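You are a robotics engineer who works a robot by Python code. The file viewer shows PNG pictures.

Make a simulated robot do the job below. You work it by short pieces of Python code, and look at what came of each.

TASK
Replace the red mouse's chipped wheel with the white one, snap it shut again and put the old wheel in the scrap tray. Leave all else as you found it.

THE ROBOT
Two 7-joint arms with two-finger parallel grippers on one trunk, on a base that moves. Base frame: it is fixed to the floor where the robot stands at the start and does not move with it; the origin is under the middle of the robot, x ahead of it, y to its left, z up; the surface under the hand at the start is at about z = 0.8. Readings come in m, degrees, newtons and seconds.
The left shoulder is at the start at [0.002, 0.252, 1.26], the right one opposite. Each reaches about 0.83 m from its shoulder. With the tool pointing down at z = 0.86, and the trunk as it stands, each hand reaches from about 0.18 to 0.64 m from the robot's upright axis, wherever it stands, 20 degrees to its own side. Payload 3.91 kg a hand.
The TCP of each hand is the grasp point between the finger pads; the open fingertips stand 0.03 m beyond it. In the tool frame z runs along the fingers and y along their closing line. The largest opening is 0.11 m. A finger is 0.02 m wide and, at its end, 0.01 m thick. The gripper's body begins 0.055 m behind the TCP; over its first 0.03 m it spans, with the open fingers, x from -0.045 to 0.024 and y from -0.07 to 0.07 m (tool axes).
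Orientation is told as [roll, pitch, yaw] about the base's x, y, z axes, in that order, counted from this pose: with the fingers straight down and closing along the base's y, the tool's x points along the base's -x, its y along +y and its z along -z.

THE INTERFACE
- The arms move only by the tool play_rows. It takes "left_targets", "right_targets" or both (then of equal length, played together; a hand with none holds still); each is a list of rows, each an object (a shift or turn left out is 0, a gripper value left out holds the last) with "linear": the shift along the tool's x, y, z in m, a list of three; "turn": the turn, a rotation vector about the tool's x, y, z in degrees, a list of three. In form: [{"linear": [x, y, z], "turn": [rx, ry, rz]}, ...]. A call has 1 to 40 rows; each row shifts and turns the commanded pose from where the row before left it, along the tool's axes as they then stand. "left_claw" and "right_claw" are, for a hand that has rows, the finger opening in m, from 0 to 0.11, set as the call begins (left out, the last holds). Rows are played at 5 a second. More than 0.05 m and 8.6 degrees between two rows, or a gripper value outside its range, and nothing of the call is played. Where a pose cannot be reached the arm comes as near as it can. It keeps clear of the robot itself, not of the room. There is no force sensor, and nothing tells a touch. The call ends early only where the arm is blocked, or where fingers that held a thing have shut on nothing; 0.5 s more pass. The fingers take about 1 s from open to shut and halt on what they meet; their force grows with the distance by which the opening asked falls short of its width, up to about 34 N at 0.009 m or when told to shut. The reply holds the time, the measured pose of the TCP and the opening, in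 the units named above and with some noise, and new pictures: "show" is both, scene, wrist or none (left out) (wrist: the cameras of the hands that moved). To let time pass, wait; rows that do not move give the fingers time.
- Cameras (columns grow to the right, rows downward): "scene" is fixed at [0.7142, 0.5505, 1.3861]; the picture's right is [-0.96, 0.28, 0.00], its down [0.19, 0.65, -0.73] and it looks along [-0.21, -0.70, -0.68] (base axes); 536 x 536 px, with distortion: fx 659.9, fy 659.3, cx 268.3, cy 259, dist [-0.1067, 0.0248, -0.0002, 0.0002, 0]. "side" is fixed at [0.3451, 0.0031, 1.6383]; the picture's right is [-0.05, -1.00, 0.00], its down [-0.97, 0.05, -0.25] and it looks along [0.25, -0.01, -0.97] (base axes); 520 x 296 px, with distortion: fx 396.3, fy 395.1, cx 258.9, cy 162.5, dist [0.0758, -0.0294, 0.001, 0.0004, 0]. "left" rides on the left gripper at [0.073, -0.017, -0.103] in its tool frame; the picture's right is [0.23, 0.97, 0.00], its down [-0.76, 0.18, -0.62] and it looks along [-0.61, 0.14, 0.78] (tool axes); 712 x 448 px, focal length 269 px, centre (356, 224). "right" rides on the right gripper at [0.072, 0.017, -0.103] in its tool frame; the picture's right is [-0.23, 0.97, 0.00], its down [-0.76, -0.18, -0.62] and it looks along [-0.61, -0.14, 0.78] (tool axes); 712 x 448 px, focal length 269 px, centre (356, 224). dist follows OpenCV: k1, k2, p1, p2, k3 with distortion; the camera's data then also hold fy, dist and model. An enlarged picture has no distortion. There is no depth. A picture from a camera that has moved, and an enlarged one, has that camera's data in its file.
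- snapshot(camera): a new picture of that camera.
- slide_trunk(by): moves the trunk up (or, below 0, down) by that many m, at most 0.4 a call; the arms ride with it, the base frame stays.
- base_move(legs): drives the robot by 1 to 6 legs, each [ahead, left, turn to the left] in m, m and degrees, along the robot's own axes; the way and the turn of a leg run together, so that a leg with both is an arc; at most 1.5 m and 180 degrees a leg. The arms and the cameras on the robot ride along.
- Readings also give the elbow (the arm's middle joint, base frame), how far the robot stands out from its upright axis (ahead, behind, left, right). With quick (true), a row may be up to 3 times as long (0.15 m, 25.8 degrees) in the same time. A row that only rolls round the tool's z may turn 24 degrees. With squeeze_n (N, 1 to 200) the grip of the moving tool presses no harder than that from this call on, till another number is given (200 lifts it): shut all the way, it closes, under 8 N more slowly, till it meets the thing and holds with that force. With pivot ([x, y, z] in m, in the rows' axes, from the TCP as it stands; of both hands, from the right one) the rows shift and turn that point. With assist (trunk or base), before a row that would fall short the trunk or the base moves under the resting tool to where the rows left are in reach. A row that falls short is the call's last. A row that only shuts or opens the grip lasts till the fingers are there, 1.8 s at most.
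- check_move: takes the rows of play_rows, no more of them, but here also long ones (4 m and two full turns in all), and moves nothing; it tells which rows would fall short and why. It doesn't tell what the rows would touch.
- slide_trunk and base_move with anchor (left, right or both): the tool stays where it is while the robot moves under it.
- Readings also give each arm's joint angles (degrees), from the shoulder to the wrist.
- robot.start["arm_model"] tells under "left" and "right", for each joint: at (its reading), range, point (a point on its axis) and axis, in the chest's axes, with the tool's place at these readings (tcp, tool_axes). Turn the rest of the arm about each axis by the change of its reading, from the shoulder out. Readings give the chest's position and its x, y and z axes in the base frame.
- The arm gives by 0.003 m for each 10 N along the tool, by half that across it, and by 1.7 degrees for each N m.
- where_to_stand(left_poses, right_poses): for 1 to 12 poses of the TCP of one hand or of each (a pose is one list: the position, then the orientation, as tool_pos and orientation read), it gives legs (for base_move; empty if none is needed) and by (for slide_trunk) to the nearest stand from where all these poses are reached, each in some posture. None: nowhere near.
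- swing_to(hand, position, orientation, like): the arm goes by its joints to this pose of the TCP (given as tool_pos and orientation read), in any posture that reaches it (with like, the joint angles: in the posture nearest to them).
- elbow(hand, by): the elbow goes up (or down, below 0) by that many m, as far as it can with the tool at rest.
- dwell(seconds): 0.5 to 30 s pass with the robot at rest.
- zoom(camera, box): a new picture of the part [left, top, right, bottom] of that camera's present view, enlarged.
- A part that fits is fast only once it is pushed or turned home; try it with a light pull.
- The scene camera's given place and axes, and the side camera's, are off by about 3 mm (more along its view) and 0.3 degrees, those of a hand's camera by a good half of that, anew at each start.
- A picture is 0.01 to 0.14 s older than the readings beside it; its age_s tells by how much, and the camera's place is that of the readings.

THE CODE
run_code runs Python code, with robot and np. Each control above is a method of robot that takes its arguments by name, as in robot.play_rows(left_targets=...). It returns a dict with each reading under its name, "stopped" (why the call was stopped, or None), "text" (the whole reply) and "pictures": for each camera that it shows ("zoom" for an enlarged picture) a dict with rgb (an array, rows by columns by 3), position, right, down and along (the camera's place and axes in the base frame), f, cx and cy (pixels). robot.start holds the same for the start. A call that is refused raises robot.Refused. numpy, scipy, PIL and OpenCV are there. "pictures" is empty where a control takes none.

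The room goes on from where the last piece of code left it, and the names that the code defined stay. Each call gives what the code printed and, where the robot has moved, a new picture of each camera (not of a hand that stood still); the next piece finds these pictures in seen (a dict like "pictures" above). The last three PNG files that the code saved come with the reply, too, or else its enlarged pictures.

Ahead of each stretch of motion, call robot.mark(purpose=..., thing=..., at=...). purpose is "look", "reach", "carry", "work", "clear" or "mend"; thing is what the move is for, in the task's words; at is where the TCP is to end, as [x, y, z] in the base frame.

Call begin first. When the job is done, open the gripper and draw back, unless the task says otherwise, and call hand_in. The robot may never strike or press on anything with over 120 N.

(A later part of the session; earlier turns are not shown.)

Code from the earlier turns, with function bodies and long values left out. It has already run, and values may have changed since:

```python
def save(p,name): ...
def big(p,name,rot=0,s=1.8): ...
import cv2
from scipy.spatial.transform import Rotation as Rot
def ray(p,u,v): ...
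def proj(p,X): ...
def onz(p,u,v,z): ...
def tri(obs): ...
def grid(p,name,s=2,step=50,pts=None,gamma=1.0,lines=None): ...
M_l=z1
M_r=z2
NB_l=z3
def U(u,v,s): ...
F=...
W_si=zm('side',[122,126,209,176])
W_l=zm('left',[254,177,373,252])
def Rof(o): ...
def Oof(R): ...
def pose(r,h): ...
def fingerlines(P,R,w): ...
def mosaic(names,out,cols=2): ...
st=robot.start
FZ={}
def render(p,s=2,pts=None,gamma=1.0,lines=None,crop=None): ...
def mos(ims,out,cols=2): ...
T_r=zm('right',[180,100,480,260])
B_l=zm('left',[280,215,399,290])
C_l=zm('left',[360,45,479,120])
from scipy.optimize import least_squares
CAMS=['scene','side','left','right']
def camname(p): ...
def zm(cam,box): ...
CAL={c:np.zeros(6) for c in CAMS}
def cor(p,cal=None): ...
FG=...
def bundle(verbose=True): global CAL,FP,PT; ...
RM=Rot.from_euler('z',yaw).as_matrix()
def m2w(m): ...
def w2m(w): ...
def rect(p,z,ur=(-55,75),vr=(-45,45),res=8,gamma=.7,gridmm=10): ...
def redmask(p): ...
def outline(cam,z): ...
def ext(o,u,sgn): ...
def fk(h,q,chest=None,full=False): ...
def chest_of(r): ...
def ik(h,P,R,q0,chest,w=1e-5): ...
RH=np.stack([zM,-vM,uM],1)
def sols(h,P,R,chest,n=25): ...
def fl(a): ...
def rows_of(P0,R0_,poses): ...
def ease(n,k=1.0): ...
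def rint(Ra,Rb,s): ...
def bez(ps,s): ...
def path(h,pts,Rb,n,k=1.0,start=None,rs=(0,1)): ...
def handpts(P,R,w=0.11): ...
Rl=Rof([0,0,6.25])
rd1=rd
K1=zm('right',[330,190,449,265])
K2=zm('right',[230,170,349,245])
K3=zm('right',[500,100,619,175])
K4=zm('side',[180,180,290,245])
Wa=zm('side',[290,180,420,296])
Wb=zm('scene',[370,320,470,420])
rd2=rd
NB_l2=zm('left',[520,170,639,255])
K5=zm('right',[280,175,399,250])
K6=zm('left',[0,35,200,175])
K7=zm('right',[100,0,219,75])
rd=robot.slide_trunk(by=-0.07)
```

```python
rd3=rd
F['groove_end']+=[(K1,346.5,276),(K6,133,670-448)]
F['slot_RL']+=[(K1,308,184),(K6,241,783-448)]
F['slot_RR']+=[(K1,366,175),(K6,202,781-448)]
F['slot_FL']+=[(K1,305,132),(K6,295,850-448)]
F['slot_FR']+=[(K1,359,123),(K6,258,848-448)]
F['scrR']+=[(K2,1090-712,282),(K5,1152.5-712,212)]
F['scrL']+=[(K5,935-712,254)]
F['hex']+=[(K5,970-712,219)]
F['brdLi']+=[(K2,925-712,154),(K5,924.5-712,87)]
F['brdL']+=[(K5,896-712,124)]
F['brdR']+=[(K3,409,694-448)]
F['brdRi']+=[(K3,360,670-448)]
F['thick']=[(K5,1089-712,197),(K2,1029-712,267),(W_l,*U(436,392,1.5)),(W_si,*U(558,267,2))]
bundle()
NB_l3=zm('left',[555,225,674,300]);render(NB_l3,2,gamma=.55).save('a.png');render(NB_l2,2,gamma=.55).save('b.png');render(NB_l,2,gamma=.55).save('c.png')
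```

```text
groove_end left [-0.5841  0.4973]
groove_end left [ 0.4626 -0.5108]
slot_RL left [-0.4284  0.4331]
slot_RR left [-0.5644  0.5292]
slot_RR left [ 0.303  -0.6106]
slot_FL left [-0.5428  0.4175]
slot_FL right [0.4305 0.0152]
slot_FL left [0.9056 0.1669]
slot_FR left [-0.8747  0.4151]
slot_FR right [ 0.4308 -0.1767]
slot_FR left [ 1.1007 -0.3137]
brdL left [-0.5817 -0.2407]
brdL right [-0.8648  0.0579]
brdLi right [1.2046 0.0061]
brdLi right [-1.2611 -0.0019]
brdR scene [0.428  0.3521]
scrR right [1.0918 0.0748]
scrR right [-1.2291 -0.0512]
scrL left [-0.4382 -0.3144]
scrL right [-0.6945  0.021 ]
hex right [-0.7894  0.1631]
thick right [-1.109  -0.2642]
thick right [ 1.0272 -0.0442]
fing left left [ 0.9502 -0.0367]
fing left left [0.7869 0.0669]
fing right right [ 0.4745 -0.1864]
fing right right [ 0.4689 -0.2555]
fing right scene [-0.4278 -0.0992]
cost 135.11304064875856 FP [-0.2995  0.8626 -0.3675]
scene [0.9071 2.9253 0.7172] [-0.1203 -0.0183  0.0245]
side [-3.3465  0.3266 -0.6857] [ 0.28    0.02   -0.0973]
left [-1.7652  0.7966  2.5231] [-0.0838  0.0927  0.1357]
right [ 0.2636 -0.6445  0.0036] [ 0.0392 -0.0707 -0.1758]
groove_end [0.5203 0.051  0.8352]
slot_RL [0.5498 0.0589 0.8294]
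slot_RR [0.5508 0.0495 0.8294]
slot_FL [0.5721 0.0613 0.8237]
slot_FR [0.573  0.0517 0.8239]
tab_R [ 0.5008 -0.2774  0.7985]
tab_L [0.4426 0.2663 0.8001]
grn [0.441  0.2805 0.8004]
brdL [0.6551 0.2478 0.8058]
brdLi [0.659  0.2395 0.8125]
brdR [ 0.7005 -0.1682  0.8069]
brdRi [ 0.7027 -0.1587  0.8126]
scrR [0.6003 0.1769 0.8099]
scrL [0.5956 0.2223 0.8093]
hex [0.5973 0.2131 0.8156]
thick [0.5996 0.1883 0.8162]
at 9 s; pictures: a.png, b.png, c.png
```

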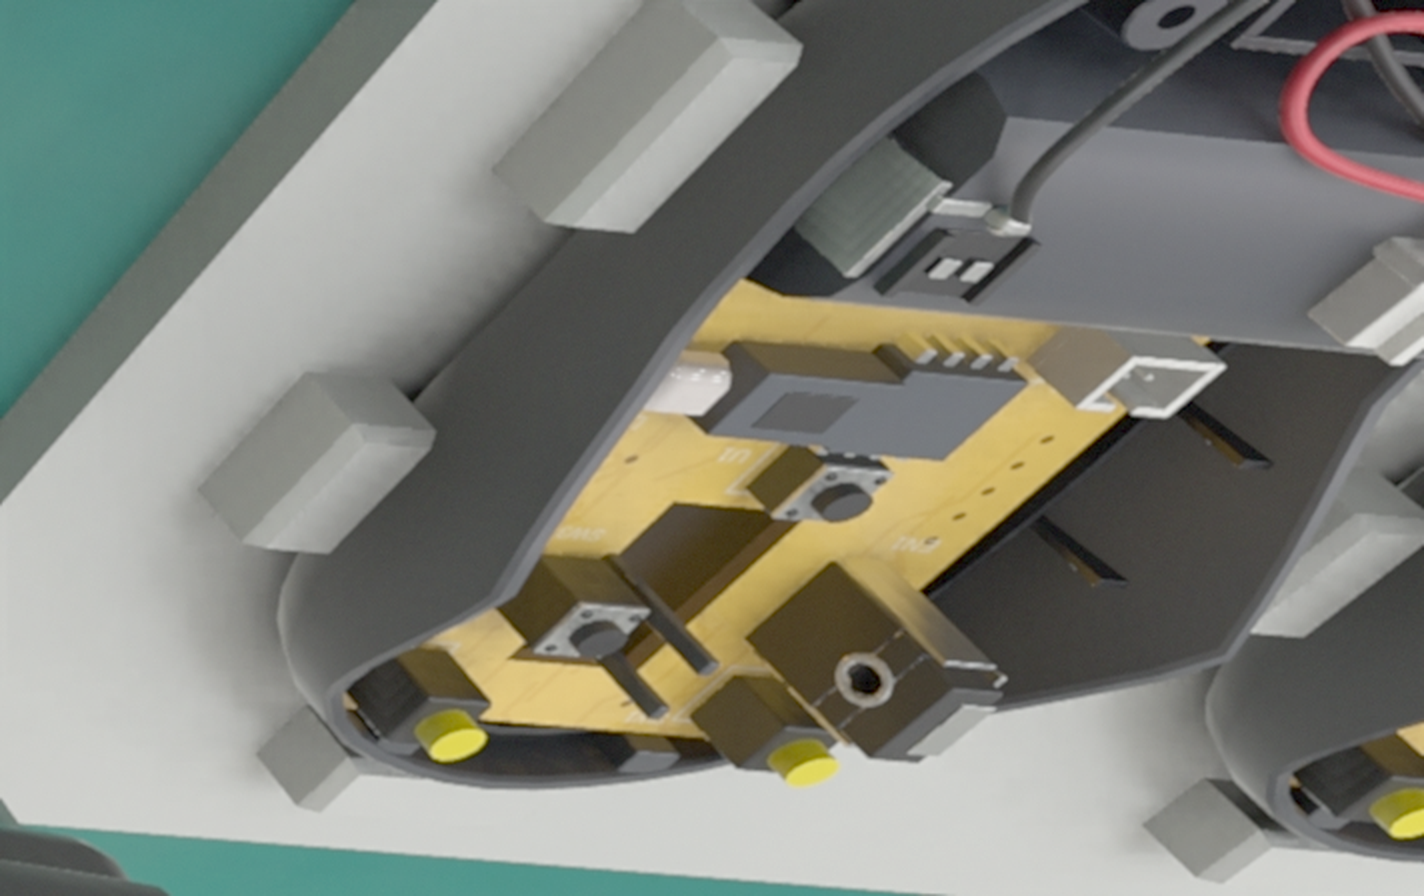

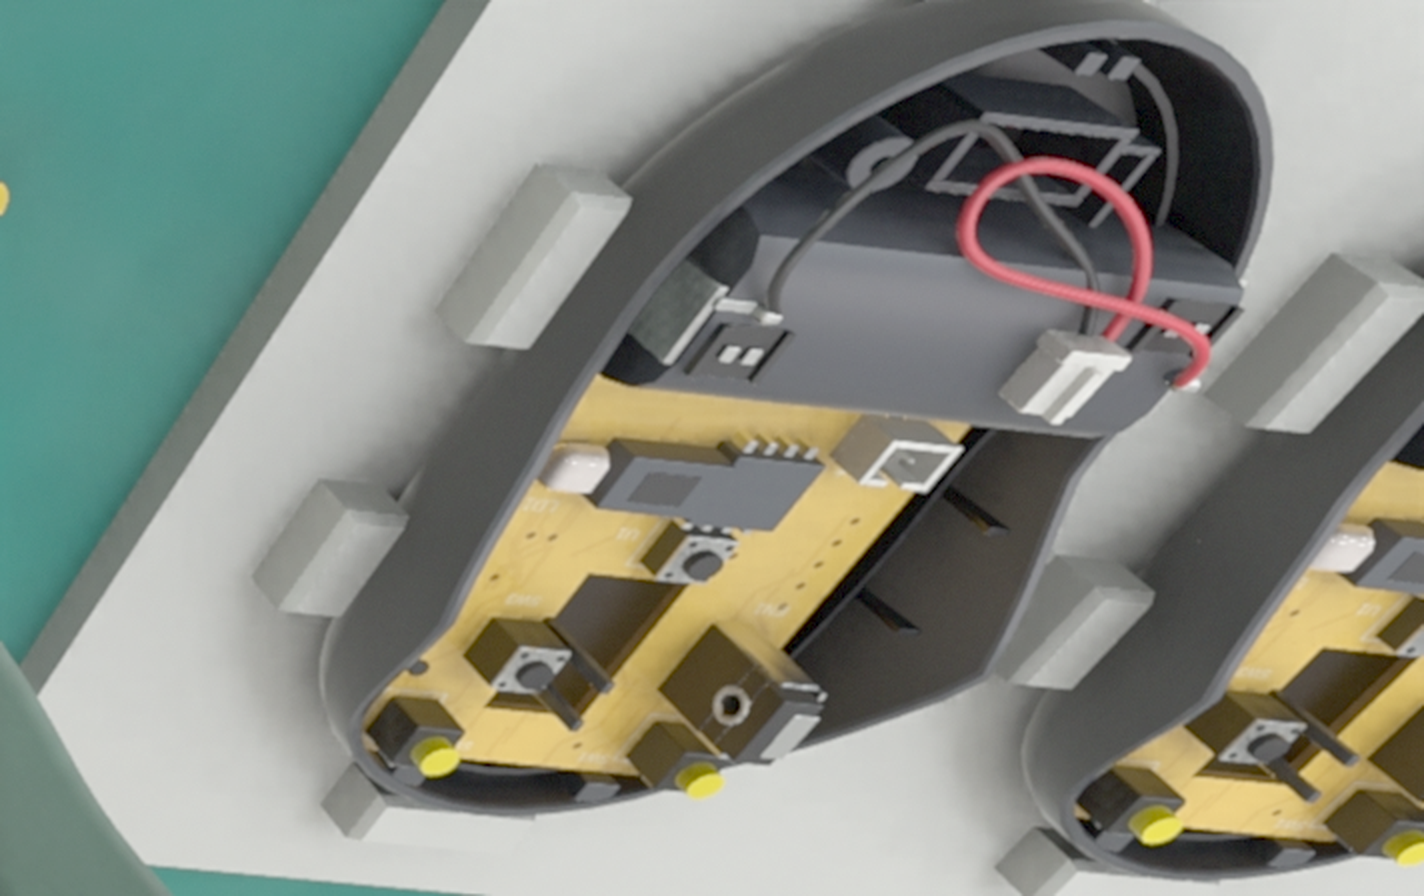

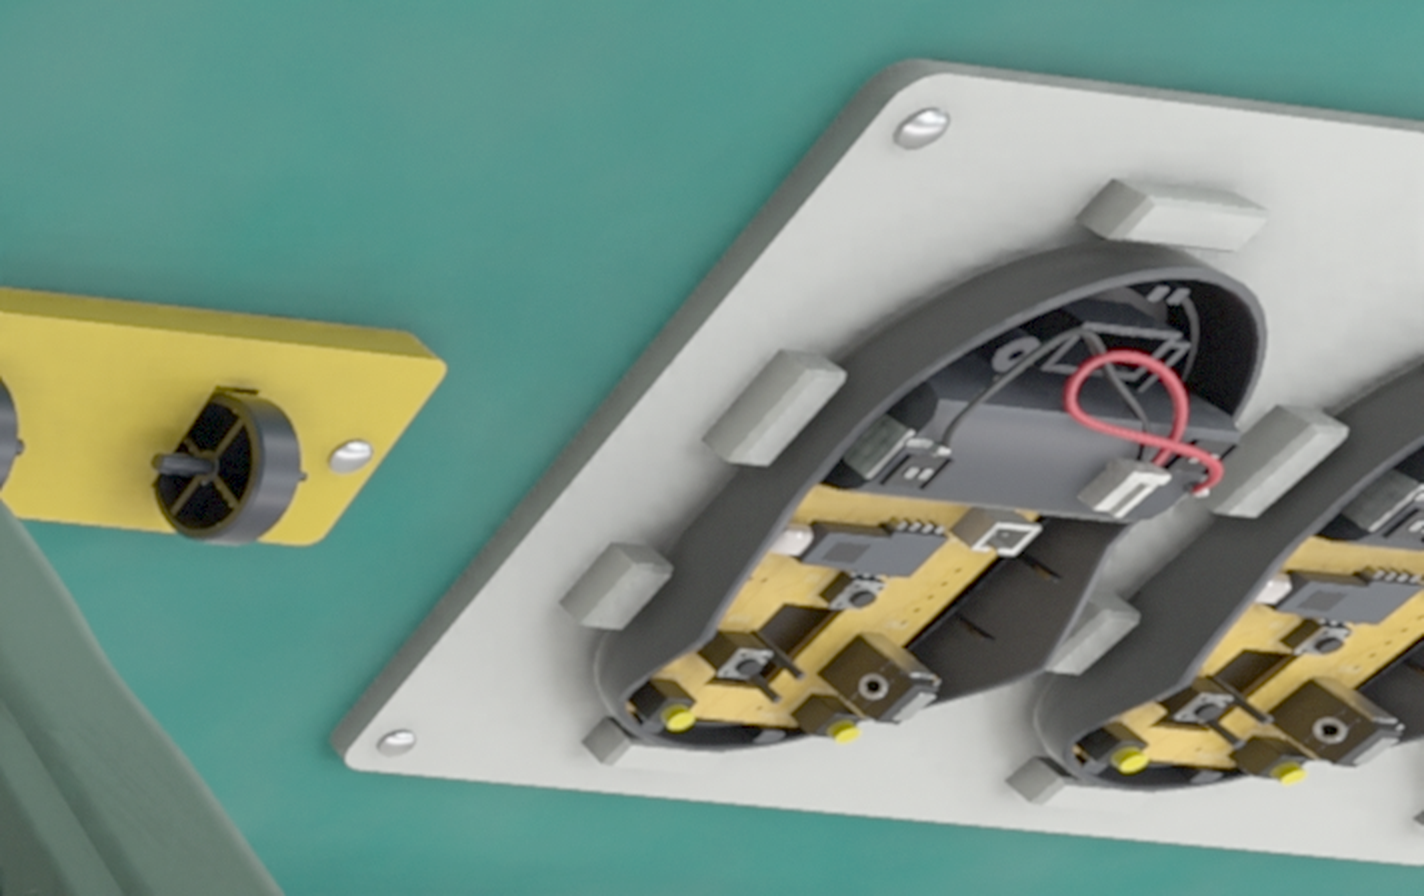

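```python
ODO=np.zeros(3)
for p in (K5,K6,K7,NB_l2,NB_l3): p['era']=1
def zm(cam,box):
    p=robot.zoom(camera=cam,box=[float(b) for b in box])['pictures']['zoom']; p=dict(p); p['cam']=cam; p['era']=1 if cam in('left','right') else 0; return p
def odoT(P,R,odo):
    Rz=Rot.from_euler('z',odo[2]).as_matrix();c=np.array([0.5,0.1,0])
    return c+Rz@(P-c)+[odo[0],odo[1],0],Rz@R
def cor(p,cal=None,odo=None):
    c=(cal or CAL)[p['cam']]
    Rc=np.stack([p['right'],p['down'],p['along']],1)
    u,_,vt=np.linalg.svd(Rc);Rc=u@vt
    Rn=Rc@Rot.from_rotvec(c[3:]).as_matrix();P=np.array(p['position'])+Rc@c[:3]
    if p.get('era',0)==0: P,Rn=odoT(P,Rn,ODO if odo is None else odo)
    q=dict(p);q['position']=P;q['right'],q['down'],q['along']=Rn.T
    return q
def bundle(verbose=True):
    global CAL,PT,FP,ODO
    names=list(F); X0=np.array([tri(F[k])[0] for k in names])
    def unpack(x):
        return {c:x[6*i:6*i+6] for i,c in enumerate(CAMS)},x[24:27],x[27:30],x[30:].reshape(-1,3)
    def err(p,X,u,v):
        dist=(X-p['position'])@p['along']
        return (proj(p,X)-[u,v])/p['f']*dist
    def res(x,rep=False):
        cal,fp,odo,X=unpack(x);r=[];cache={}
        def C(p):
            if id(p) not in cache: cache[id(p)]=cor(p,cal,odo)
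            return cache[id(p)]
        for k,Xk in zip(names,X):
            for p,u,v in F[k]:
                e=err(C(p),Xk,u,v); r+=list(e/0.0003)
                if rep and np.abs(e).max()>0.0004: print(k,p['cam'],e*1000)
        for p,u,v,h,rd_,sx,sy in FG:
            P,R=pose(rd_,h)
            if rd_['t']<6.5: P,R=odoT(P,R,odo)
            Xk=P+R@np.array([sx*(0.01+fp[0]),sy*(rd_[h+'_gripper_width']/2+fp[1]),0.03+fp[2]])
            e=err(C(p),Xk,u,v); r+=list(e/0.0003)
            if rep and np.abs(e).max()>0.0004: print('fing',h,p['cam'],e*1000)
        for c in CAMS:
            k=1 if c in('scene','side') else 0.55
            r+=list(cal[c][:3]/(k*np.array([.002,.002,.004])))+list(cal[c][3:]/(k*np.radians(.25)))
        r+=list(fp/np.array([.0005,.001,.001]))+list(odo/np.array([.004,.004,.01]))
        return np.array(r)
    s=least_squares(res,np.r_[np.zeros(30),X0.ravel()],x_scale=0.001)
    CAL,FP,ODO,X=unpack(s.x);PT=dict(zip(names,X))
    if verbose:
        res(s.x,True);print('cost',s.cost,'FP',FP*1000,'ODO',ODO[:2]*1000,np.degrees(ODO[2]))
        for c in CAMS: print(c,CAL[c][:3]*1000,np.degrees(CAL[c][3:]))
        for k in PT: print(k,PT[k],w2m(PT[k]).round(1))
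bundle()
K8=zm('side',[140,190,250,255]);K9=zm('scene',[325,235,415,325]);K10=zm('right',[265,125,384,200])
mos([render(cor(K8),1.36,gamma=.7,lines=fingerlines(*pose(rd,'right'),0.1116)),render(cor(K9),1,gamma=.7,lines=fingerlines(*pose(rd,'right'),0.1116)),render(cor(K10),1,gamma=.7,pts=PT.values())],'a.png')
```

```text
slot_RL left [-0.518  0.079]
slot_RR left [-0.3197 -0.4384]
slot_FR left [ 0.4833 -0.2018]
brdLi right [-0.4301 -0.1356]
brdRi scene [-0.1587 -0.4174]
thick right [ 0.0977 -0.4913]
cost 36.00701592638084 FP [-0.2981  0.7588 -0.6029] ODO [ 0.8068 -2.4392] 0.23601622002968445
scene [ 0.2413  2.2494 -1.5853] [-0.1741  0.0197  0.0053]
side [-2.5925 -0.3045 -2.8355] [ 0.2457 -0.0192 -0.1154]
left [-0.8287  1.4656  1.7259] [ 0.0631 -0.0145 -0.0409]
right [ 0.1765 -0.642   0.8673] [ 0.0522  0.0367 -0.1812]
groove_end [0.5214 0.0485 0.835 ] [ 0.8 -2.4 35. ]
slot_RL [0.551  0.0567 0.8291] [31.1  2.4 29.1]
slot_RR [0.552  0.0471 0.8292] [31.1 -7.1 29.2]
slot_FL [0.5733 0.0592 0.8235] [53.6  2.5 23.5]
slot_FR [0.5743 0.0495 0.8237] [53.5 -7.2 23.7]
tab_R [ 0.5036 -0.2785  0.7994] [ -52.5 -325.6   -0.6]
tab_L [0.4422 0.264  0.7993] [-54.4 220.4  -0.7]
grn [0.4405 0.2783 0.7996] [-54.6 234.8  -0.4]
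brdL [0.6556 0.2467 0.8055] [155.8 179.9   5.5]
brdLi [0.6598 0.2382 0.8119] [159.1 171.1  11.9]
brdR [ 0.703  -0.1704  0.8065] [ 157.5 -239.8    6.5]
brdRi [ 0.7051 -0.1609  0.8122] [ 160.7 -230.5   12.2]
scrR [0.6011 0.1753 0.8094] [ 93.9 114.9   9.4]
scrL [0.596  0.2209 0.8092] [ 93.7 160.8   9.2]
hex [0.5977 0.2117 0.8154] [ 94.5 151.5  15.4]
thick [0.6005 0.1868 0.8156] [ 94.5 126.4  15.6]
at 9 s; pictures: a.png
```

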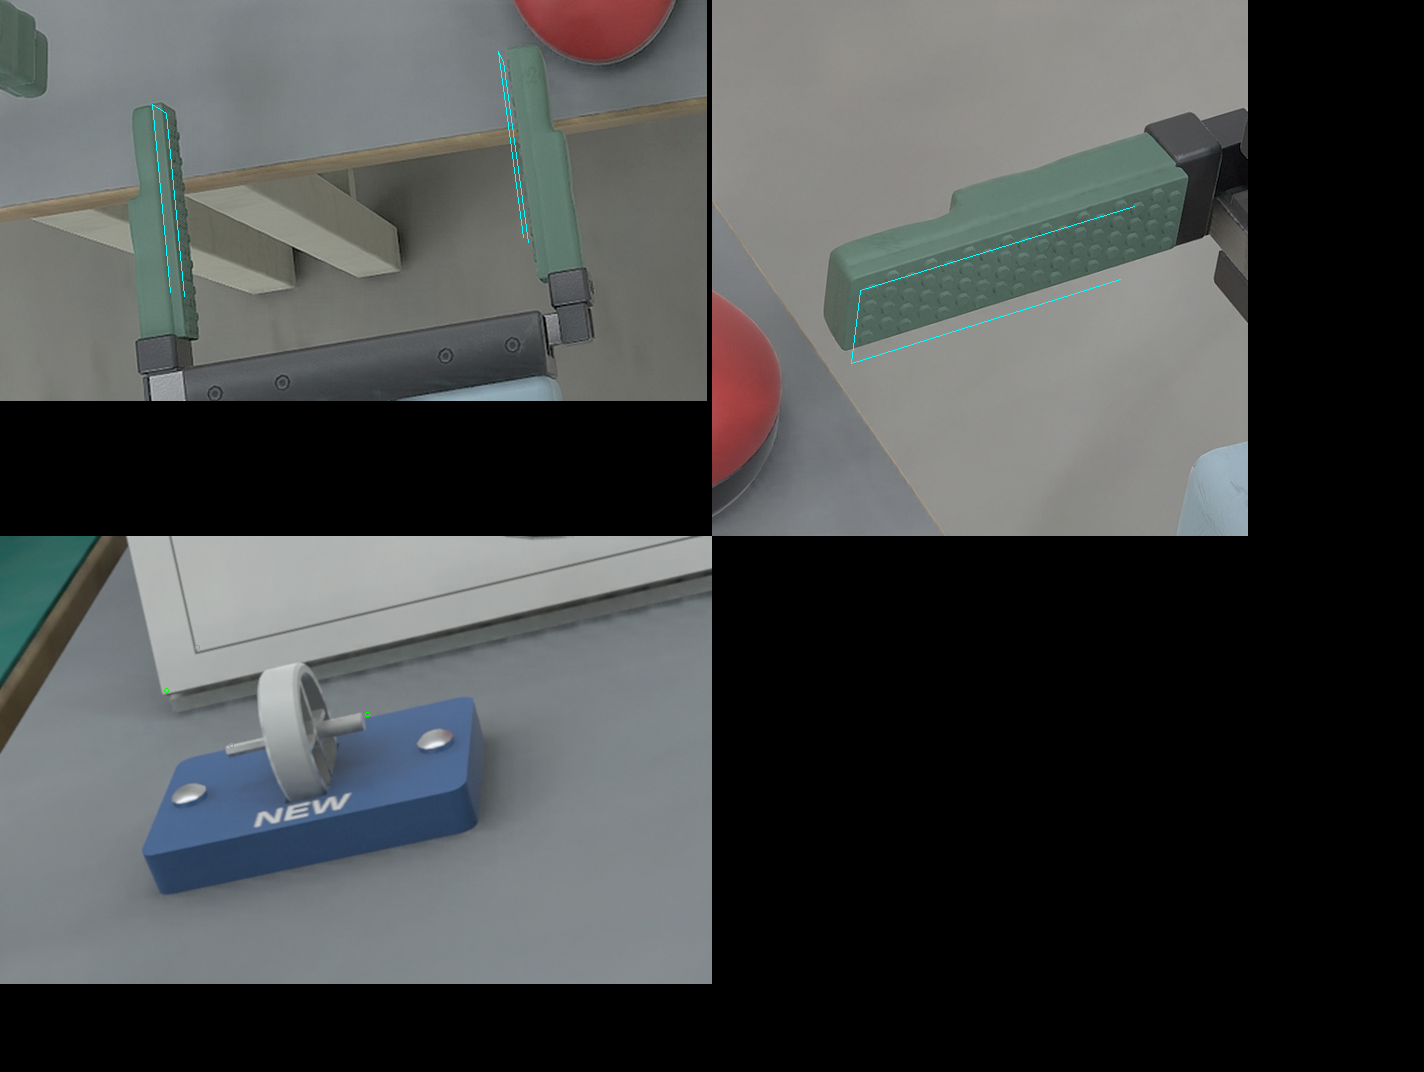

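```python
def rel(p,r_):
    P,R=pose(r_,p['cam']);return (R.T@(p['position']-P)*1000).round(1),(R.T@p['along']).round(4),(R.T@p['right']).round(4)
for n,p,r_ in (('M_l',M_l,st),('K6',K6,rd2),('NB_l2',NB_l2,rd2),('NB_l3',NB_l3,rd3),('M_r',M_r,st),('K1',K1,rd1),('K3',K3,rd1),('K5',K5,rd2),('K7',K7,rd2),('K10',K10,rd3)): print(n,p['position'],rel(p,r_))
r=robot.check_move(left_targets=[{'linear':[0,0,0]}]);print(r.keys(),r['text'])
for k,p in seen.items(): print(k,p['position'])
```

```text
M_l [0.4062 0.2052 1.0523] (array([  73.4,  -17.4, -102.3]), array([-0.6065,  0.1418,  0.7823]), array([ 0.2272,  0.9739, -0.0004]))
K6 [0.4081 0.2746 1.0565] (array([  72.2,  -17.1, -102.8]), array([-0.6063,  0.1392,  0.7829]), array([0.2263, 0.9741, 0.002 ]))
NB_l2 [0.4081 0.2746 1.0565] (array([  72.2,  -17.1, -102.8]), array([-0.6063,  0.1392,  0.7829]), array([0.2263, 0.9741, 0.002 ]))
NB_l3 [0.4081 0.2736 0.9885] (array([  73.7,  -18.1, -104.5]), array([-0.608 ,  0.141 ,  0.7815]), array([0.2262, 0.9741, 0.0001]))
M_r [ 0.4535 -0.1276  1.0291] (array([  72.4,   16.1, -103.4]), array([-0.6058, -0.1434,  0.7827]), array([-0.227 ,  0.9739,  0.0025]))
K1 [0.3439 0.0227 0.9922] (array([  72.4,   15.3, -103.1]), array([-0.6061, -0.1392,  0.7832]), array([-0.227 ,  0.9739, -0.0026]))
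K3 [0.3439 0.0227 0.9922] (array([  72.4,   15.3, -103.1]), array([-0.6061, -0.1392,  0.7832]), array([-0.227 ,  0.9739, -0.0026]))
K5 [0.343  0.1    0.9909] (array([  71.9,   17.2, -103.1]), array([-0.6073, -0.1385,  0.7824]), array([-0.2235,  0.9747, -0.0009]))
K7 [0.343  0.1    0.9909] (array([  71.9,   17.2, -103.1]), array([-0.6073, -0.1385,  0.7824]), array([-0.2235,  0.9747, -0.0009]))
K10 [0.343  0.1001 0.9232] (array([  72.6,   16.7, -103. ]), array([-0.6087, -0.1397,  0.781 ]), array([-0.2258,  0.9741, -0.0019]))
dict_keys(['stopped', 'text', 'every row is in reach', 'pictures']) every row is in reach
scene [0.7142 0.5505 1.3861]
right [0.343  0.1001 0.9232]
left [0.4081 0.2736 0.9885]
side [0.3451 0.0031 1.6383]
at 9 s; pictures: scene, side
```

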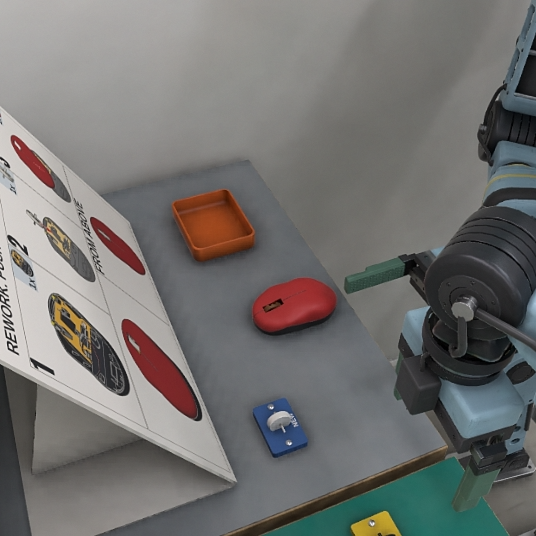

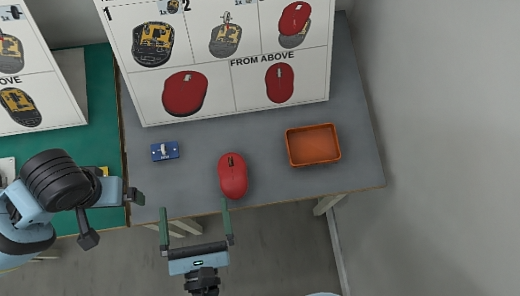

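```python
F['scrR']+=[(K10,435,739.5-536)];F['scrL']+=[(K10,189,794-536)];F['hex']+=[(K10,227,750-536)];F['thick']+=[(K10,363,721-536)]
F['brdLi']+=[(K10,195.5,653-536)];F['brdL']+=[(K10,162,695-536)]
FG+=[(K9,852-712,278,'right',rd3,1,1),(K9,845-712,351,'right',rd3,-1,1),(K8,*U(163,102,1.36),'right',rd3,1,-1),(K8,*U(507,49,1.36),'right',rd3,1,1),
 (K4,*U(841-712,564-448,1.36),'right',rd1,1,-1),(K4,*U(1216-712,502-448,1.36),'right',rd1,1,1)]
def cor(p,cal=None,off=None):
    c=(cal or CAL)[p['cam']]
    Rc=np.stack([p['right'],p['down'],p['along']],1)
    u,_,vt=np.linalg.svd(Rc);Rc=u@vt
    Rn=Rc@Rot.from_rotvec(c[3:]).as_matrix();P=np.array(p['position'])+Rc@c[:3]
    if off is not None: P=P+off[:3];Rn=Rot.from_rotvec(off[3:]).as_matrix()@Rn
    q=dict(p);q['position']=P;q['right'],q['down'],q['along']=Rn.T
    return q
def key(p): return (p['cam'],)+tuple(np.round(p['position'],4))
def bundle(verbose=True,sp=.0005,sr=.1):
    global CAL,PT,FP,OFF
    names=list(F); X0=np.array([tri(F[k])[0] for k in names])
    keys=sorted({key(o[0]) for k in F for o in F[k] if o[0]['cam'] in('left','right')})+sorted({(g[3],g[4]['t']) for g in FG})
    nk=len(keys)
    def unpack(x):
        return {c:x[6*i:6*i+6] for i,c in enumerate(CAMS)},x[24:27],dict(zip(keys,x[27:27+6*nk].reshape(-1,6))),x[27+6*nk:].reshape(-1,3)
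    def err(p,X,u,v):
        dist=(X-p['position'])@p['along']
        return (proj(p,X)-[u,v])/p['f']*dist
    def res(x,rep=False):
        cal,fp,off,X=unpack(x);r=[];cache={}
        def C(p):
            if id(p) not in cache: cache[id(p)]=cor(p,cal,off.get(key(p)))
            return cache[id(p)]
        for k,Xk in zip(names,X):
            for p,u,v in F[k]:
                e=err(C(p),Xk,u,v); r+=list(e/0.0002)
                if rep and np.abs(e).max()>0.0004: print(k,p['cam'],e*1000)
        for p,u,v,h,rd_,sx,sy in FG:
            P,R=pose(rd_,h);o=off[h,rd_['t']];P=P+o[:3];R=Rot.from_rotvec(o[3:]).as_matrix()@R
            Xk=P+R@np.array([sx*(0.01+fp[0]),sy*(rd_[h+'_gripper_width']/2+fp[1]),0.03+fp[2]])
            e=err(C(p),Xk,u,v); r+=list(e/0.0002)
            if rep and np.abs(e).max()>0.0004: print('fing',h,p['cam'],e*1000)
        for c in CAMS:
            k=1 if c in('scene','side') else 0.55
            r+=list(cal[c][:3]/(k*np.array([.002,.002,.004])))+list(cal[c][3:]/(k*np.radians(.25)))
        r+=list(fp/np.array([.0005,.001,.001]))
        for o in off.values(): r+=list(o[:3]/sp)+list(o[3:]/np.radians(sr))
        return np.array(r)
    s=least_squares(res,np.r_[np.zeros(27+6*nk),X0.ravel()],x_scale=0.001,max_nfev=8)
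    CAL,FP,OFF,X=unpack(s.x);PT=dict(zip(names,X))
    if verbose:
        res(s.x,True);print('cost',s.cost,'FP',FP*1000)
        for c in CAMS: print(c,CAL[c][:3]*1000,np.degrees(CAL[c][3:]))
        for k,o in OFF.items(): print(k[0],np.array(k[1:]),(o[:3]*1000).round(2),np.degrees(o[3:]).round(2))
        for k in PT: print(k,PT[k],w2m(PT[k]).round(1))
bundle()
```

```text
slot_RL left [-0.4111  0.1933]
slot_FL left [0.2672 0.4239]
slot_FR left [ 0.4665 -0.0788]
cost 54.54106622749201 FP [-0.2803  0.791  -0.3134]
scene [-0.4266  2.8843 -0.9722] [-0.1422  0.0676 -0.0155]
side [-2.217  -0.4032 -3.6405] [ 0.2241 -0.0367 -0.0443]
left [-0.6741  0.9592  1.576 ] [0.0301 0.1051 0.0147]
right [-0.0951 -0.7188  0.7737] [ 0.0324 -0.0493 -0.1075]
left [0.4062 0.2052 1.0523] [ 0.53 -0.44 -0.01] [-0.04 -0.03 -0.03]
left [0.4081 0.2746 1.0565] [-0.3   0.35  0.07] [0.08 0.06 0.05]
right [0.343  0.1    0.9909] [-0.1   0.38  0.16] [ 0.06 -0.    0.13]
right [0.343  0.1001 0.9232] [-0.02  0.31  0.19] [ 0.04 -0.07 -0.01]
right [0.3439 0.0227 0.9922] [-0.07 -0.46 -0.35] [-0.04  0.03 -0.07]
right [ 0.4535 -0.1276  1.0291] [-0.11  0.25 -0.3 ] [-0.01 -0.02  0.09]
left [0.] [ 0.18 -0.06 -0.03] [-0.01 -0.01  0.03]
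right [0.] [-0.18  0.01  0.03] [-0.02  0.01  0.03]
right [4.] [ 0.04 -0.14  0.11] [ 0.01 -0.   -0.03]
right [8.8] [-0.05 -0.46  0.2 ] [ 0.01  0.01 -0.11]
groove_end [0.5203 0.0508 0.8347] [ 0.  -0.  34.7]
slot_RL [0.5499 0.0588 0.8288] [30.3  4.7 28.8]
slot_RR [0.551  0.0493 0.8288] [30.3 -4.9 28.8]
slot_FL [0.5723 0.0612 0.8231] [52.8  4.7 23.1]
slot_FR [0.5733 0.0516 0.8233] [52.7 -5.  23.3]
tab_R [ 0.5011 -0.2763  0.799 ] [ -54.8 -323.1   -1. ]
tab_L [0.4423 0.2667 0.7993] [-54.1 223.1  -0.7]
grn [0.4406 0.2809 0.7996] [-54.2 237.4  -0.4]
brdL [0.6554 0.2486 0.8058] [155.8 181.9   5.8]
brdLi [0.6597 0.2401 0.8118] [159.2 172.9  11.8]
brdR [ 0.701  -0.1692  0.8057] [ 155.6 -238.4    5.7]
brdRi [ 0.7031 -0.1597  0.8114] [ 158.8 -229.2   11.4]
scrR [0.6007 0.1773 0.8094] [ 93.7 116.9   9.4]
scrL [0.5958 0.223  0.8094] [ 93.8 162.9   9.4]
hex [0.5975 0.2138 0.8156] [ 94.5 153.5  15.6]
thick [0.6003 0.1888 0.8154] [ 94.5 128.4  15.4]
at 9 s; pictures: none, as the robot has not moved
```

```python
CMD={h:pose(rd,h) for h in('left','right')}
def report(r_):
    print('t',r_['t'],'stopped',r_['stopped'])
    for h in('left','right'):
        P,R=pose(r_,h)
        print(h,'m',w2m(P).round(1),'err',(w2m(P)-w2m(CMD[h][0])).round(1),'rot',(RM.T@Rot.from_matrix(R@CMD[h][1].T).as_rotvec(degrees=True)).round(2),'w',r_[h+'_gripper_width'],'q',r_[h+'_joint angles'],'elb',w2m(r_[h+'_elbow']).round())
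    print('chest',r_['chest position'],[l for l in r_['text'].split('\n') if not l.startswith(('t:','left_','right_','chest','robot x','stands','trunk travel'))])
def play(L=None,Rr=None,check=True,**kw):
    global rd
    a={}
    if L: a['left_targets']=rows_of(*CMD['left'],L)
    if Rr: a['right_targets']=rows_of(*CMD['right'],Rr)
    if check:
        c=robot.check_move(**a)['text']
        if 'every row is in reach' not in c: print('NOT PLAYED:',c);return None
    rd=robot.play_rows(**a,**kw)
    if L: CMD['left']=L[-1]
    if Rr: CMD['right']=Rr[-1]
    report(rd);return rd
L=path('left',[m2w([10,120,100]),m2w([1,0,78])],Rl,12)
Rr=path('right',[m2w([-76,0,51]),m2w([-58,0,18])],RH,12)
robot.mark(purpose='reach',thing="red mouse's shell",at=fl(m2w([1,0,46.5])))
play(L,Rr,left_claw=0.08,right_claw=0.085)
```

```text
t 11.4 stopped None
left m [-0.5 -2.3 76.8] err [-1.5 -2.3 -1.2] rot [ 0.    0.6  -0.15] w 0.0797 q [86.9, 2.8, -69.2, 72.7, 59.6, -99.1, 68.8] elb [-131.  275.  234.]
right m [-58.3  -0.5  16.7] err [-0.3 -0.5 -1.3] rot [ 0.25 -0.16 -0.05] w 0.0851 q [28.8, 12.8, -57.3, 97.5, -78.6, -51.0, -89.4] elb [-444. -238.   45.]
chest [0.0355, 0.0695, 1.1803] ["left joints allow a turn about the tool's z of: [240.0, -120.0]", "right joints allow a turn about the tool's z of: [260.0, -90.0]"]
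at 11 s; pictures: scene, right, left, side
```

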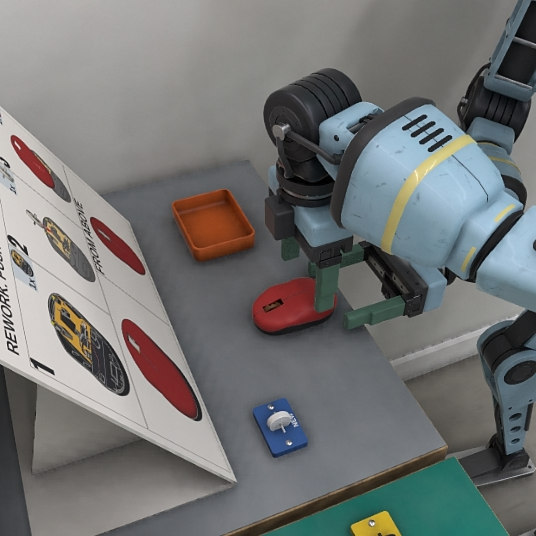

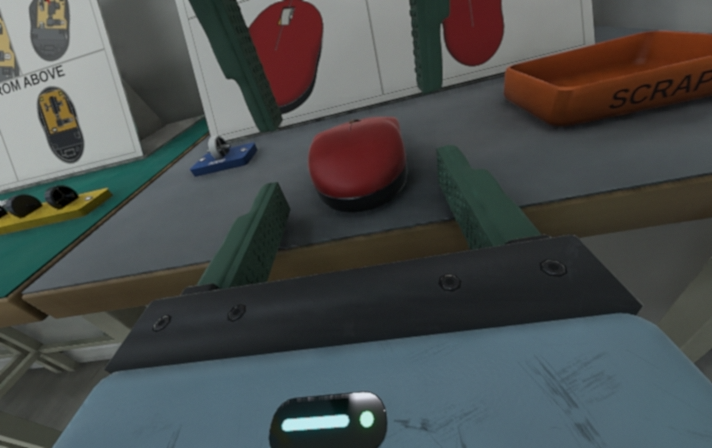

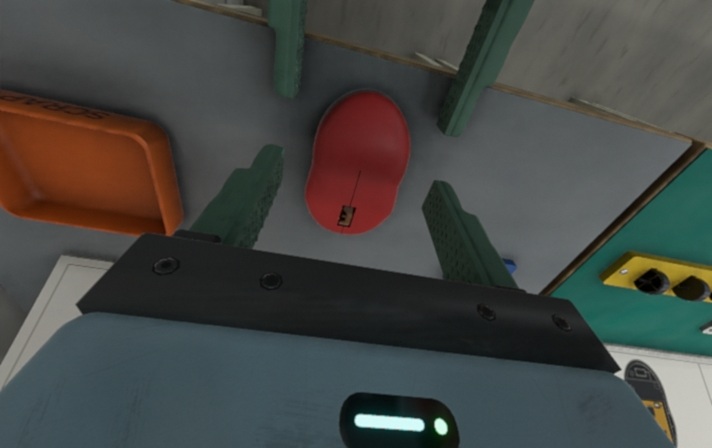

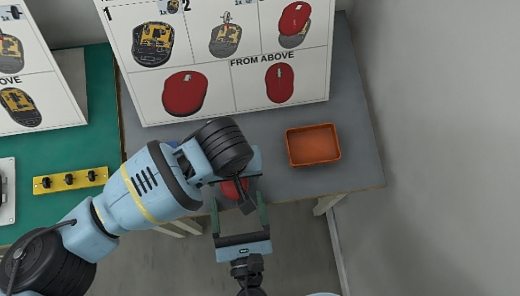

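```python
rd4=rd
A1=zm('left',[240,80,480,240]);A2=zm('right',[255,85,465,225]);A3=zm('scene',[245,220,385,360])
render(cor(A1),2,gamma=.6,pts=PT.values(),lines=fingerlines(*pose(rd,'right'),0.0867)+fingerlines(*pose(rd,'left'),0.0813)).save('a.png')
render(cor(A2),2,gamma=.6,pts=PT.values(),lines=fingerlines(*pose(rd,'right'),0.0867)+fingerlines(*pose(rd,'left'),0.0813)).save('b.png')
render(cor(A3),2,gamma=.6,pts=PT.values(),lines=fingerlines(*pose(rd,'right'),0.0867)+fingerlines(*pose(rd,'left'),0.0813)).save('c.png')
print(rel(A1,rd),rel(A2,rd))
```

```text
(array([  73.1,  -15.9, -104.2]), array([-0.6073,  0.141 ,  0.7819]), array([ 0.226 ,  0.9741, -0.0002])) (array([  70.3,   18.7, -102. ]), array([-0.6076, -0.142 ,  0.7814]), array([-0.2265,  0.974 ,  0.0009]))
at 11 s; pictures: a.png, b.png, c.png
```

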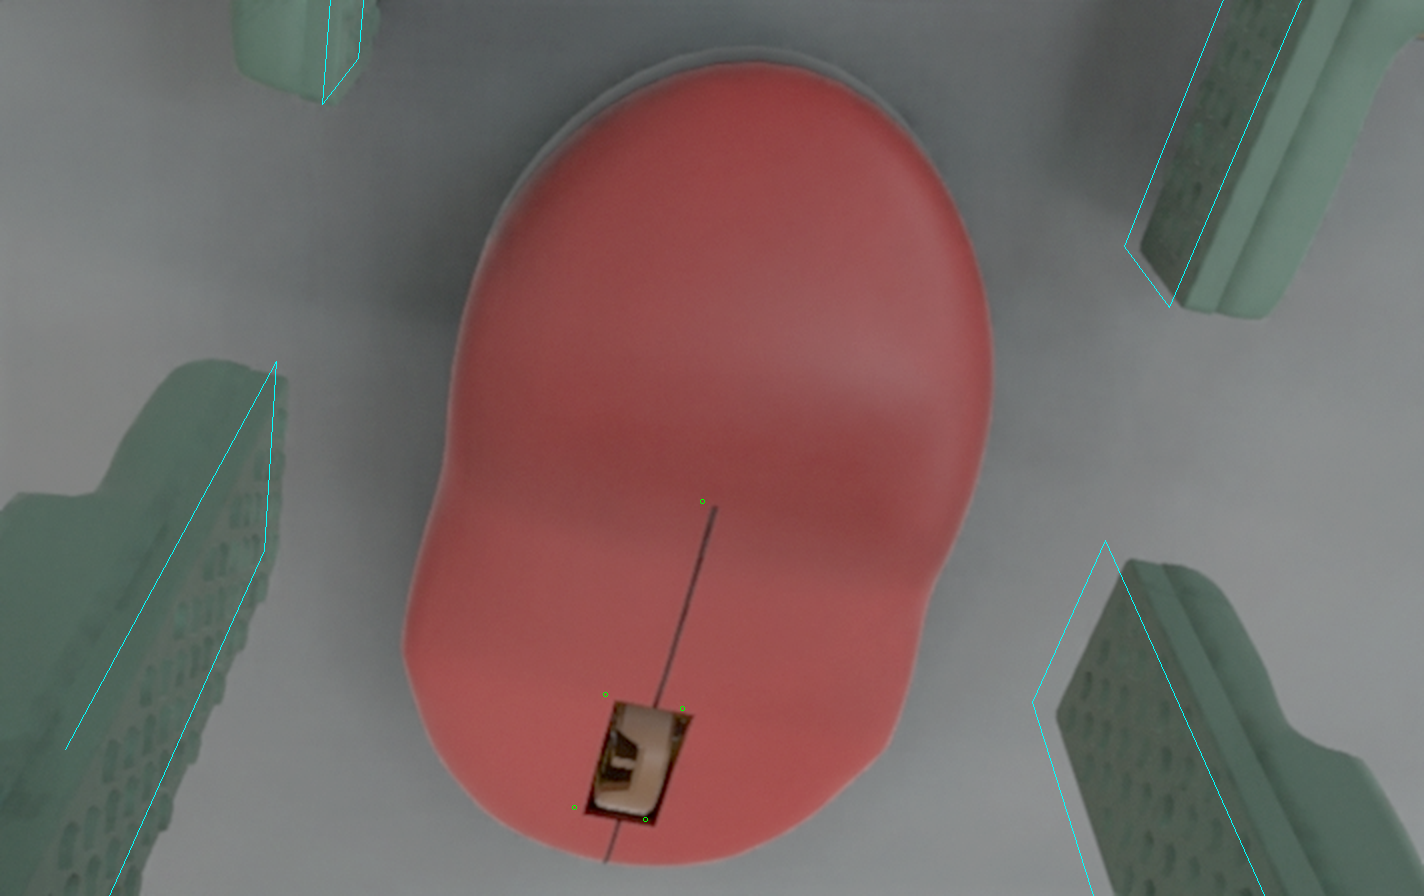

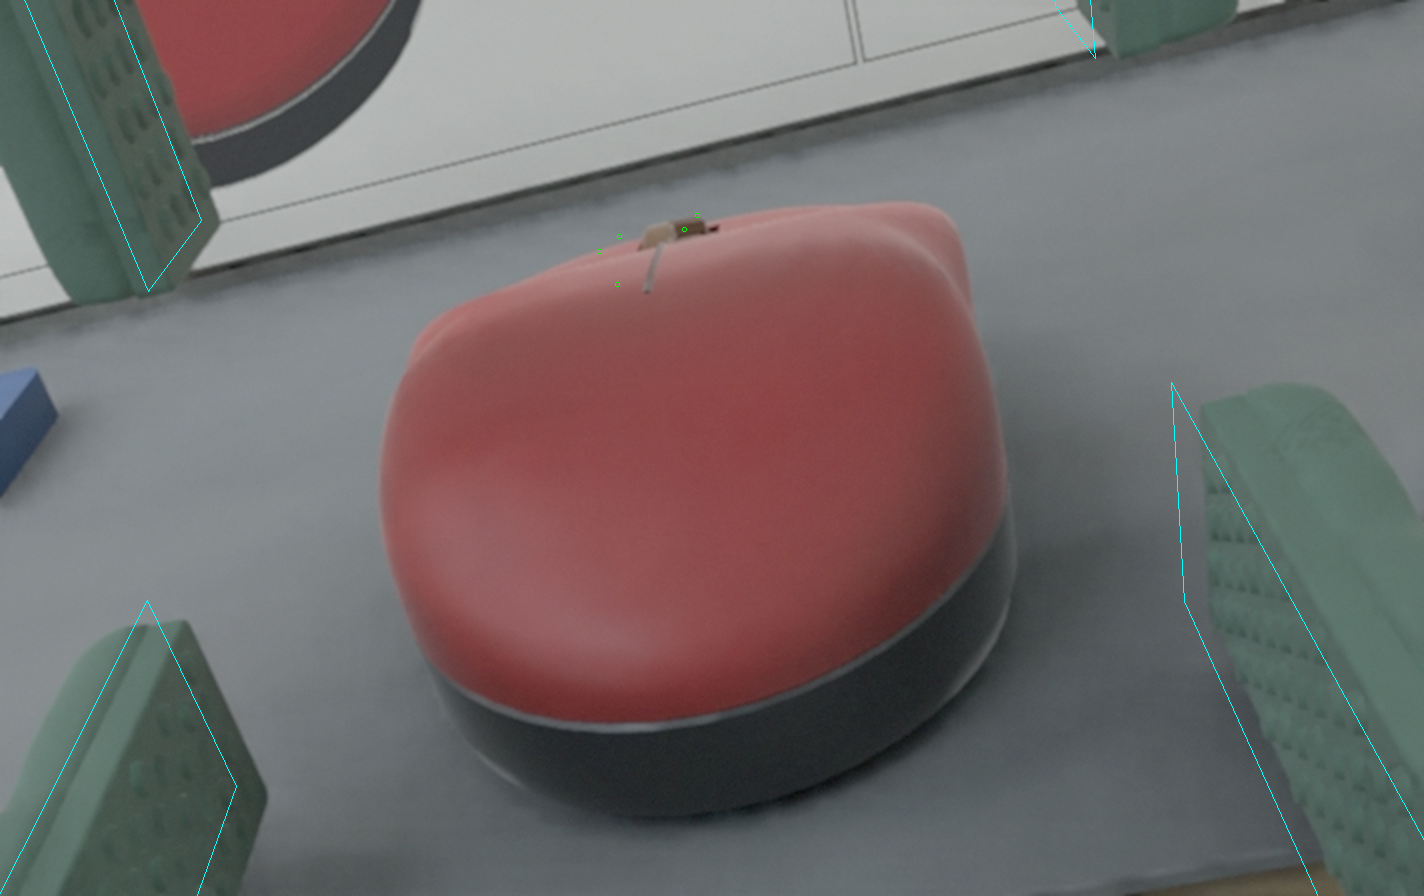

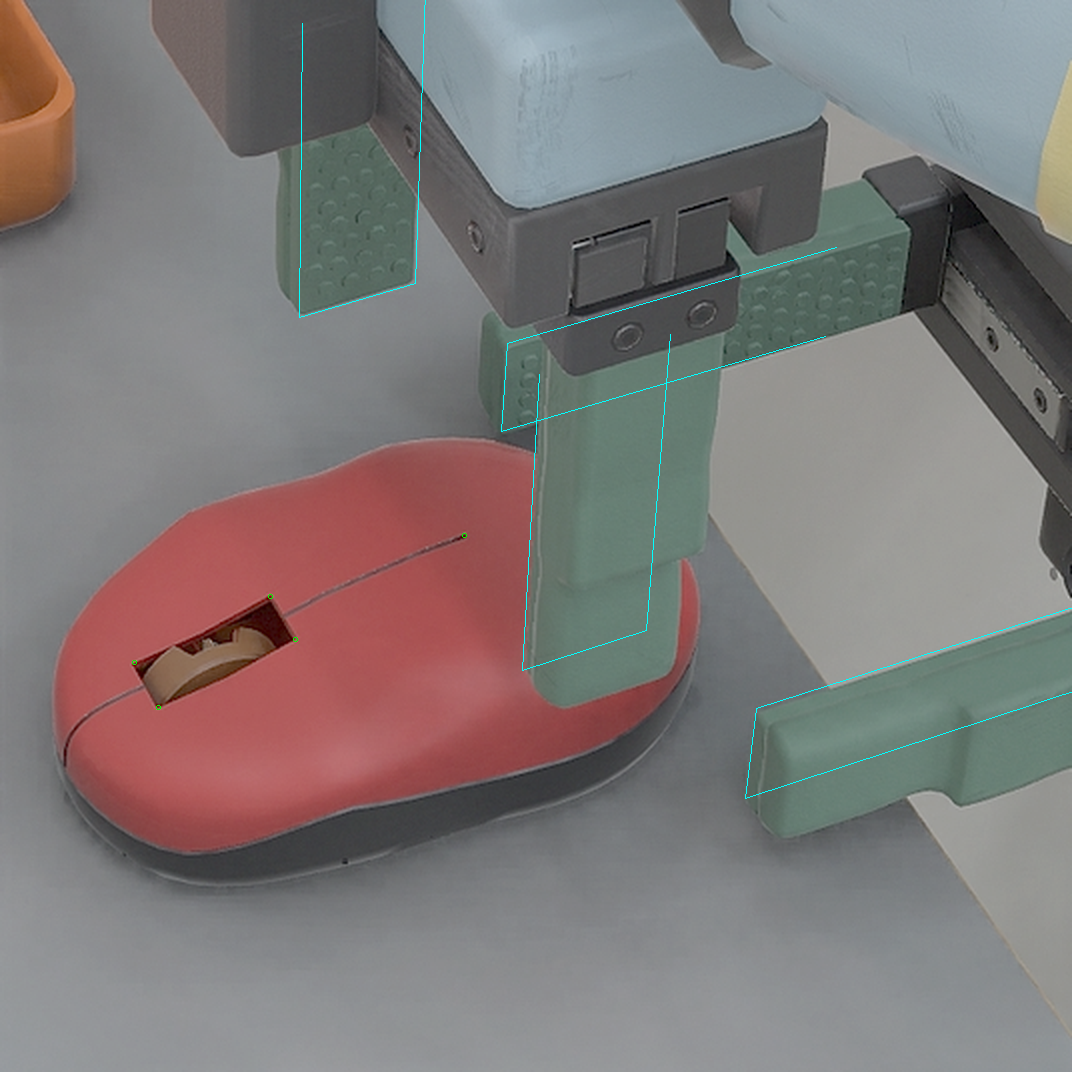

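```python
def orth(M):
    u,_,vt=np.linalg.svd(M);return u@vt
MN={'left':(np.array([.073,-.017,-.103]),orth(np.array([[.2265,.974,0],[-.7615,.177,-.6235],[-.607,.141,.782]]).T)),
    'right':(np.array([.072,.017,-.103]),orth(np.array([[-.2265,.974,0],[-.7615,-.177,-.6235],[-.607,-.141,.782]]).T))}
for ps,r_ in (((M_l,W_l,B_l,C_l,NB_l,M_r,T_r,*FZ.values()),st),((K1,K2,K3),rd1),((K5,K6,K7,NB_l2),rd2),((K10,NB_l3),rd3),((A1,A2),rd4)):
    for p in ps: p['rd']=r_
def zm(cam,box):
    p=robot.zoom(camera=cam,box=[float(b) for b in box])['pictures']['zoom']; p=dict(p); p['cam']=cam; p['rd']=rd; return p
def rv(v): return cv2.Rodrigues(np.asarray(v,float))[0]
OFF={}
def tpose(r_,h,off=None):
    P,R=pose(r_,h);o=(OFF if off is None else off).get((h,r_['t']))
    return (P,R) if o is None else (P+o[:3],rv(o[3:])@R)
def cor(p,cal=None,off=None,tool=None):
    h=p['cam'];c=(cal or CAL)[h]
    if h in MN:
        P,R=tool or tpose(p['rd'],h,off);P=P+R@MN[h][0];Rc=R@MN[h][1]
    else: P=np.array(p['position']);Rc=orth(np.stack([p['right'],p['down'],p['along']],1))
    q=dict(p);q['position']=P+Rc@c[:3];q['right'],q['down'],q['along']=(Rc@rv(c[3:])).T
    return q
def bundle(verbose=True,sp=.0004,sr=.08,show=None):
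    global CAL,PT,FP,OFF
    names=list(F); X0=np.array([tri(F[k])[0] for k in names])
    hp=[o[0] for k in F for o in F[k]]+[g[0] for g in FG]
    keys=sorted({(p['cam'],p['rd']['t']) for p in hp if p['cam'] in MN}|{(g[3],g[4]['t']) for g in FG})
    nk=len(keys)
    def unpack(x):
        return {c:x[6*i:6*i+6] for i,c in enumerate(CAMS)},x[24:27],dict(zip(keys,x[27:27+6*nk].reshape(-1,6))),x[27+6*nk:].reshape(-1,3)
    def err(p,X,u,v):
        d=X-p['position'];z=d@p['along']
        return np.array([d@p['right']-(u-p['cx'])/p['f']*z,d@p['down']-(v-p['cy'])/p['f']*z])
    def res(x,rep=False):
        cal,fp,off,X=unpack(x);r=[];cache={}
        def C(p):
            if id(p) not in cache: cache[id(p)]=cor(p,cal,off)
            return cache[id(p)]
        for k,Xk in zip(names,X):
            for p,u,v in F[k]:
                e=err(C(p),Xk,u,v); r+=list(e/0.0002)
                if rep and np.abs(e).max()>0.0004: print(k,p['cam'],e*1000)
        for p,u,v,h,rd_,sx,sy in FG:
            kk=(h,rd_['t'])
            if kk not in cache: cache[kk]=tpose(rd_,h,off)
            P,R=cache[kk]
            Xk=P+R@np.array([sx*(0.01+fp[0]),sy*(rd_[h+'_gripper_width']/2+fp[1]),0.03+fp[2]])
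            e=err(C(p),Xk,u,v); r+=list(e/0.0002)
            if rep and np.abs(e).max()>0.0004: print('fing',h,p['cam'],rd_['t'],sx,sy,e*1000)
        for c in CAMS:
            k=1 if c in('scene','side') else 0.55
            r+=list(cal[c][:3]/(k*np.array([.002,.002,.004])))+list(cal[c][3:]/(k*np.radians(.25)))
        r+=list(fp/np.array([.0005,.001,.001]))
        for o in off.values(): r+=list(o[:3]/sp)+list(o[3:]/np.radians(sr))
        return np.array(r)
    s=least_squares(res,np.r_[np.zeros(27+6*nk),X0.ravel()],x_scale=0.01,max_nfev=7)
    CAL,FP,OFF,X=unpack(s.x);PT=dict(zip(names,X))
    if verbose:
        res(s.x,True);print('cost',s.cost,'FP',FP*1000)
        for c in CAMS: print(c,CAL[c][:3]*1000,np.degrees(CAL[c][3:]))
        for k,o in OFF.items(): print(k,(o[:3]*1000).round(2),np.degrees(o[3:]).round(2))
        for k in (show or PT): print(k,w2m(PT[k]).round(1))
for k,uv in (('groove_end',(715,506)),('slot_RL',(694,715)),('slot_RR',(616,701)),('slot_FL',(655,826)),('slot_FR',(583,814))): F[k].append((A1,*U(*uv,2)))
F['groove_end'].append((A2,*U(647,292,2)))
for p,uv,h,sx,sy in ((A1,(288,378),'left',1,-1),(A1,(1128,558),'left',1,1),(A1,(1055,716),'left',-1,1),(A1,(330,107),'right',1,1),(A1,(1184,310),'right',1,-1),(A1,(1138,249),'right',-1,-1),
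 (A2,(187,620),'right',1,-1),(A2,(269,798),'right',-1,-1),(A2,(1200,404),'right',1,1),(A2,(166,296),'left',1,1),(A2,(221,224),'left',-1,1),(A2,(1118,58),'left',1,-1),
 (A3,(300,317),'left',-1,-1),(A3,(416,284),'left',1,-1),(A3,(757,708),'right',1,-1)):
    FG.append((p,*U(*uv,2),h,rd4,sx,sy))
bundle()
```

```text
slot_FL left [0.3174 0.4273]
slot_FR left [ 0.4947 -0.0681]
fing left right 11.4 1 1 [ 0.4825 -0.1807]
fing right scene 11.4 1 -1 [-0.1668  0.4362]
cost 81.50978748249254 FP [-0.2387  0.8347 -0.5405]
scene [-0.3549  2.7587 -1.0251] [-0.1406  0.0721 -0.0184]
side [-1.8212  0.3658 -3.5721] [ 0.2678 -0.0651 -0.0468]
left [-1.3898  0.3962  1.8026] [ 0.0088  0.0842 -0.005 ]
right [-1.3035 -0.8851  0.5718] [ 0.0067  0.0297 -0.0847]
('left', 0.0) [ 0.07 -0.07 -0.1 ] [-0.    0.04  0.02]
('left', 7.4) [0.02 0.38 0.09] [0.04 0.01 0.08]
('left', 11.4) [-0.02  0.71  0.43] [ 0.01 -0.03 -0.01]
('right', 0.0) [-0.39 -0.1  -0.26] [-0.1  -0.01  0.08]
('right', 4.0) [ 0.02 -0.16 -0.06] [ 0.01 -0.03 -0.14]
('right', 7.4) [ 0.01 -0.39 -0.07] [-0.03  0.01  0.02]
('right', 8.8) [-0.04 -0.43  0.33] [ 0.03 -0.02 -0.05]
('right', 11.4) [ 0.31 -0.09 -0.32] [0.07 0.06 0.04]
groove_end [-0.1 -0.  34.9]
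slot_RL [30.1  4.7 29. ]
slot_RR [30.2 -4.8 29. ]
slot_FL [52.6  4.7 23.3]
slot_FR [52.5 -5.  23.5]
tab_R [ -54.7 -322.4   -0.4]
tab_L [-54.2 223.1  -0.6]
grn [-54.3 237.4  -0.3]
brdL [155.6 181.9   5.9]
brdLi [159.  172.9  11.9]
brdR [ 155.5 -238.3    6. ]
brdRi [ 158.7 -229.1   11.6]
scrR [ 93.5 117.    9.5]
scrL [ 93.6 163.    9.6]
hex [ 94.3 153.6  15.8]
thick [ 94.3 128.4  15.6]
at 11 s; pictures: none, as the robot has not moved
```

```python
CMD={h:tpose(rd,h) for h in('left','right')}
robot.mark(purpose='reach',thing="red mouse's shell",at=fl(m2w([1,0,46.5])))
play(path('left',[m2w([1,0,66]),m2w([1,0,46.5])],Rl,5),left_claw=0.074)
def views(boxes,name='a.png',gamma=.6,s=1,**kw):
    ps=[zm(c,b) for c,b in boxes];mos([render(cor(p),s,gamma=gamma,**kw) for p in ps],name);return ps
V=views([('scene',[245,250,345,350]),('right',[255,85,465,225])])
```

```text
t 12.7 stopped None
left m [ 0.1  0.8 44.9] err [-0.9  0.8 -1.6] rot [-0.2   0.1  -0.15] w 0.0743 q [84.3, 3.0, -70.4, 71.2, 57.3, -95.7, 67.7] elb [-138.  274.  220.]
right m [-58.4  -0.2  16.7] err [-0.4  0.4  0.3] rot [-0.14  0.03  0.26] w 0.0851 q [28.8, 12.8, -57.3, 97.6, -78.6, -51.0, -89.4] elb [-444. -238.   45.]
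chest [0.0356, 0.0696, 1.1803] ["left joints allow a turn about the tool's z of: [240.0, -130.0]"]
at 13 s; pictures: scene, right, left, side, a.png
```

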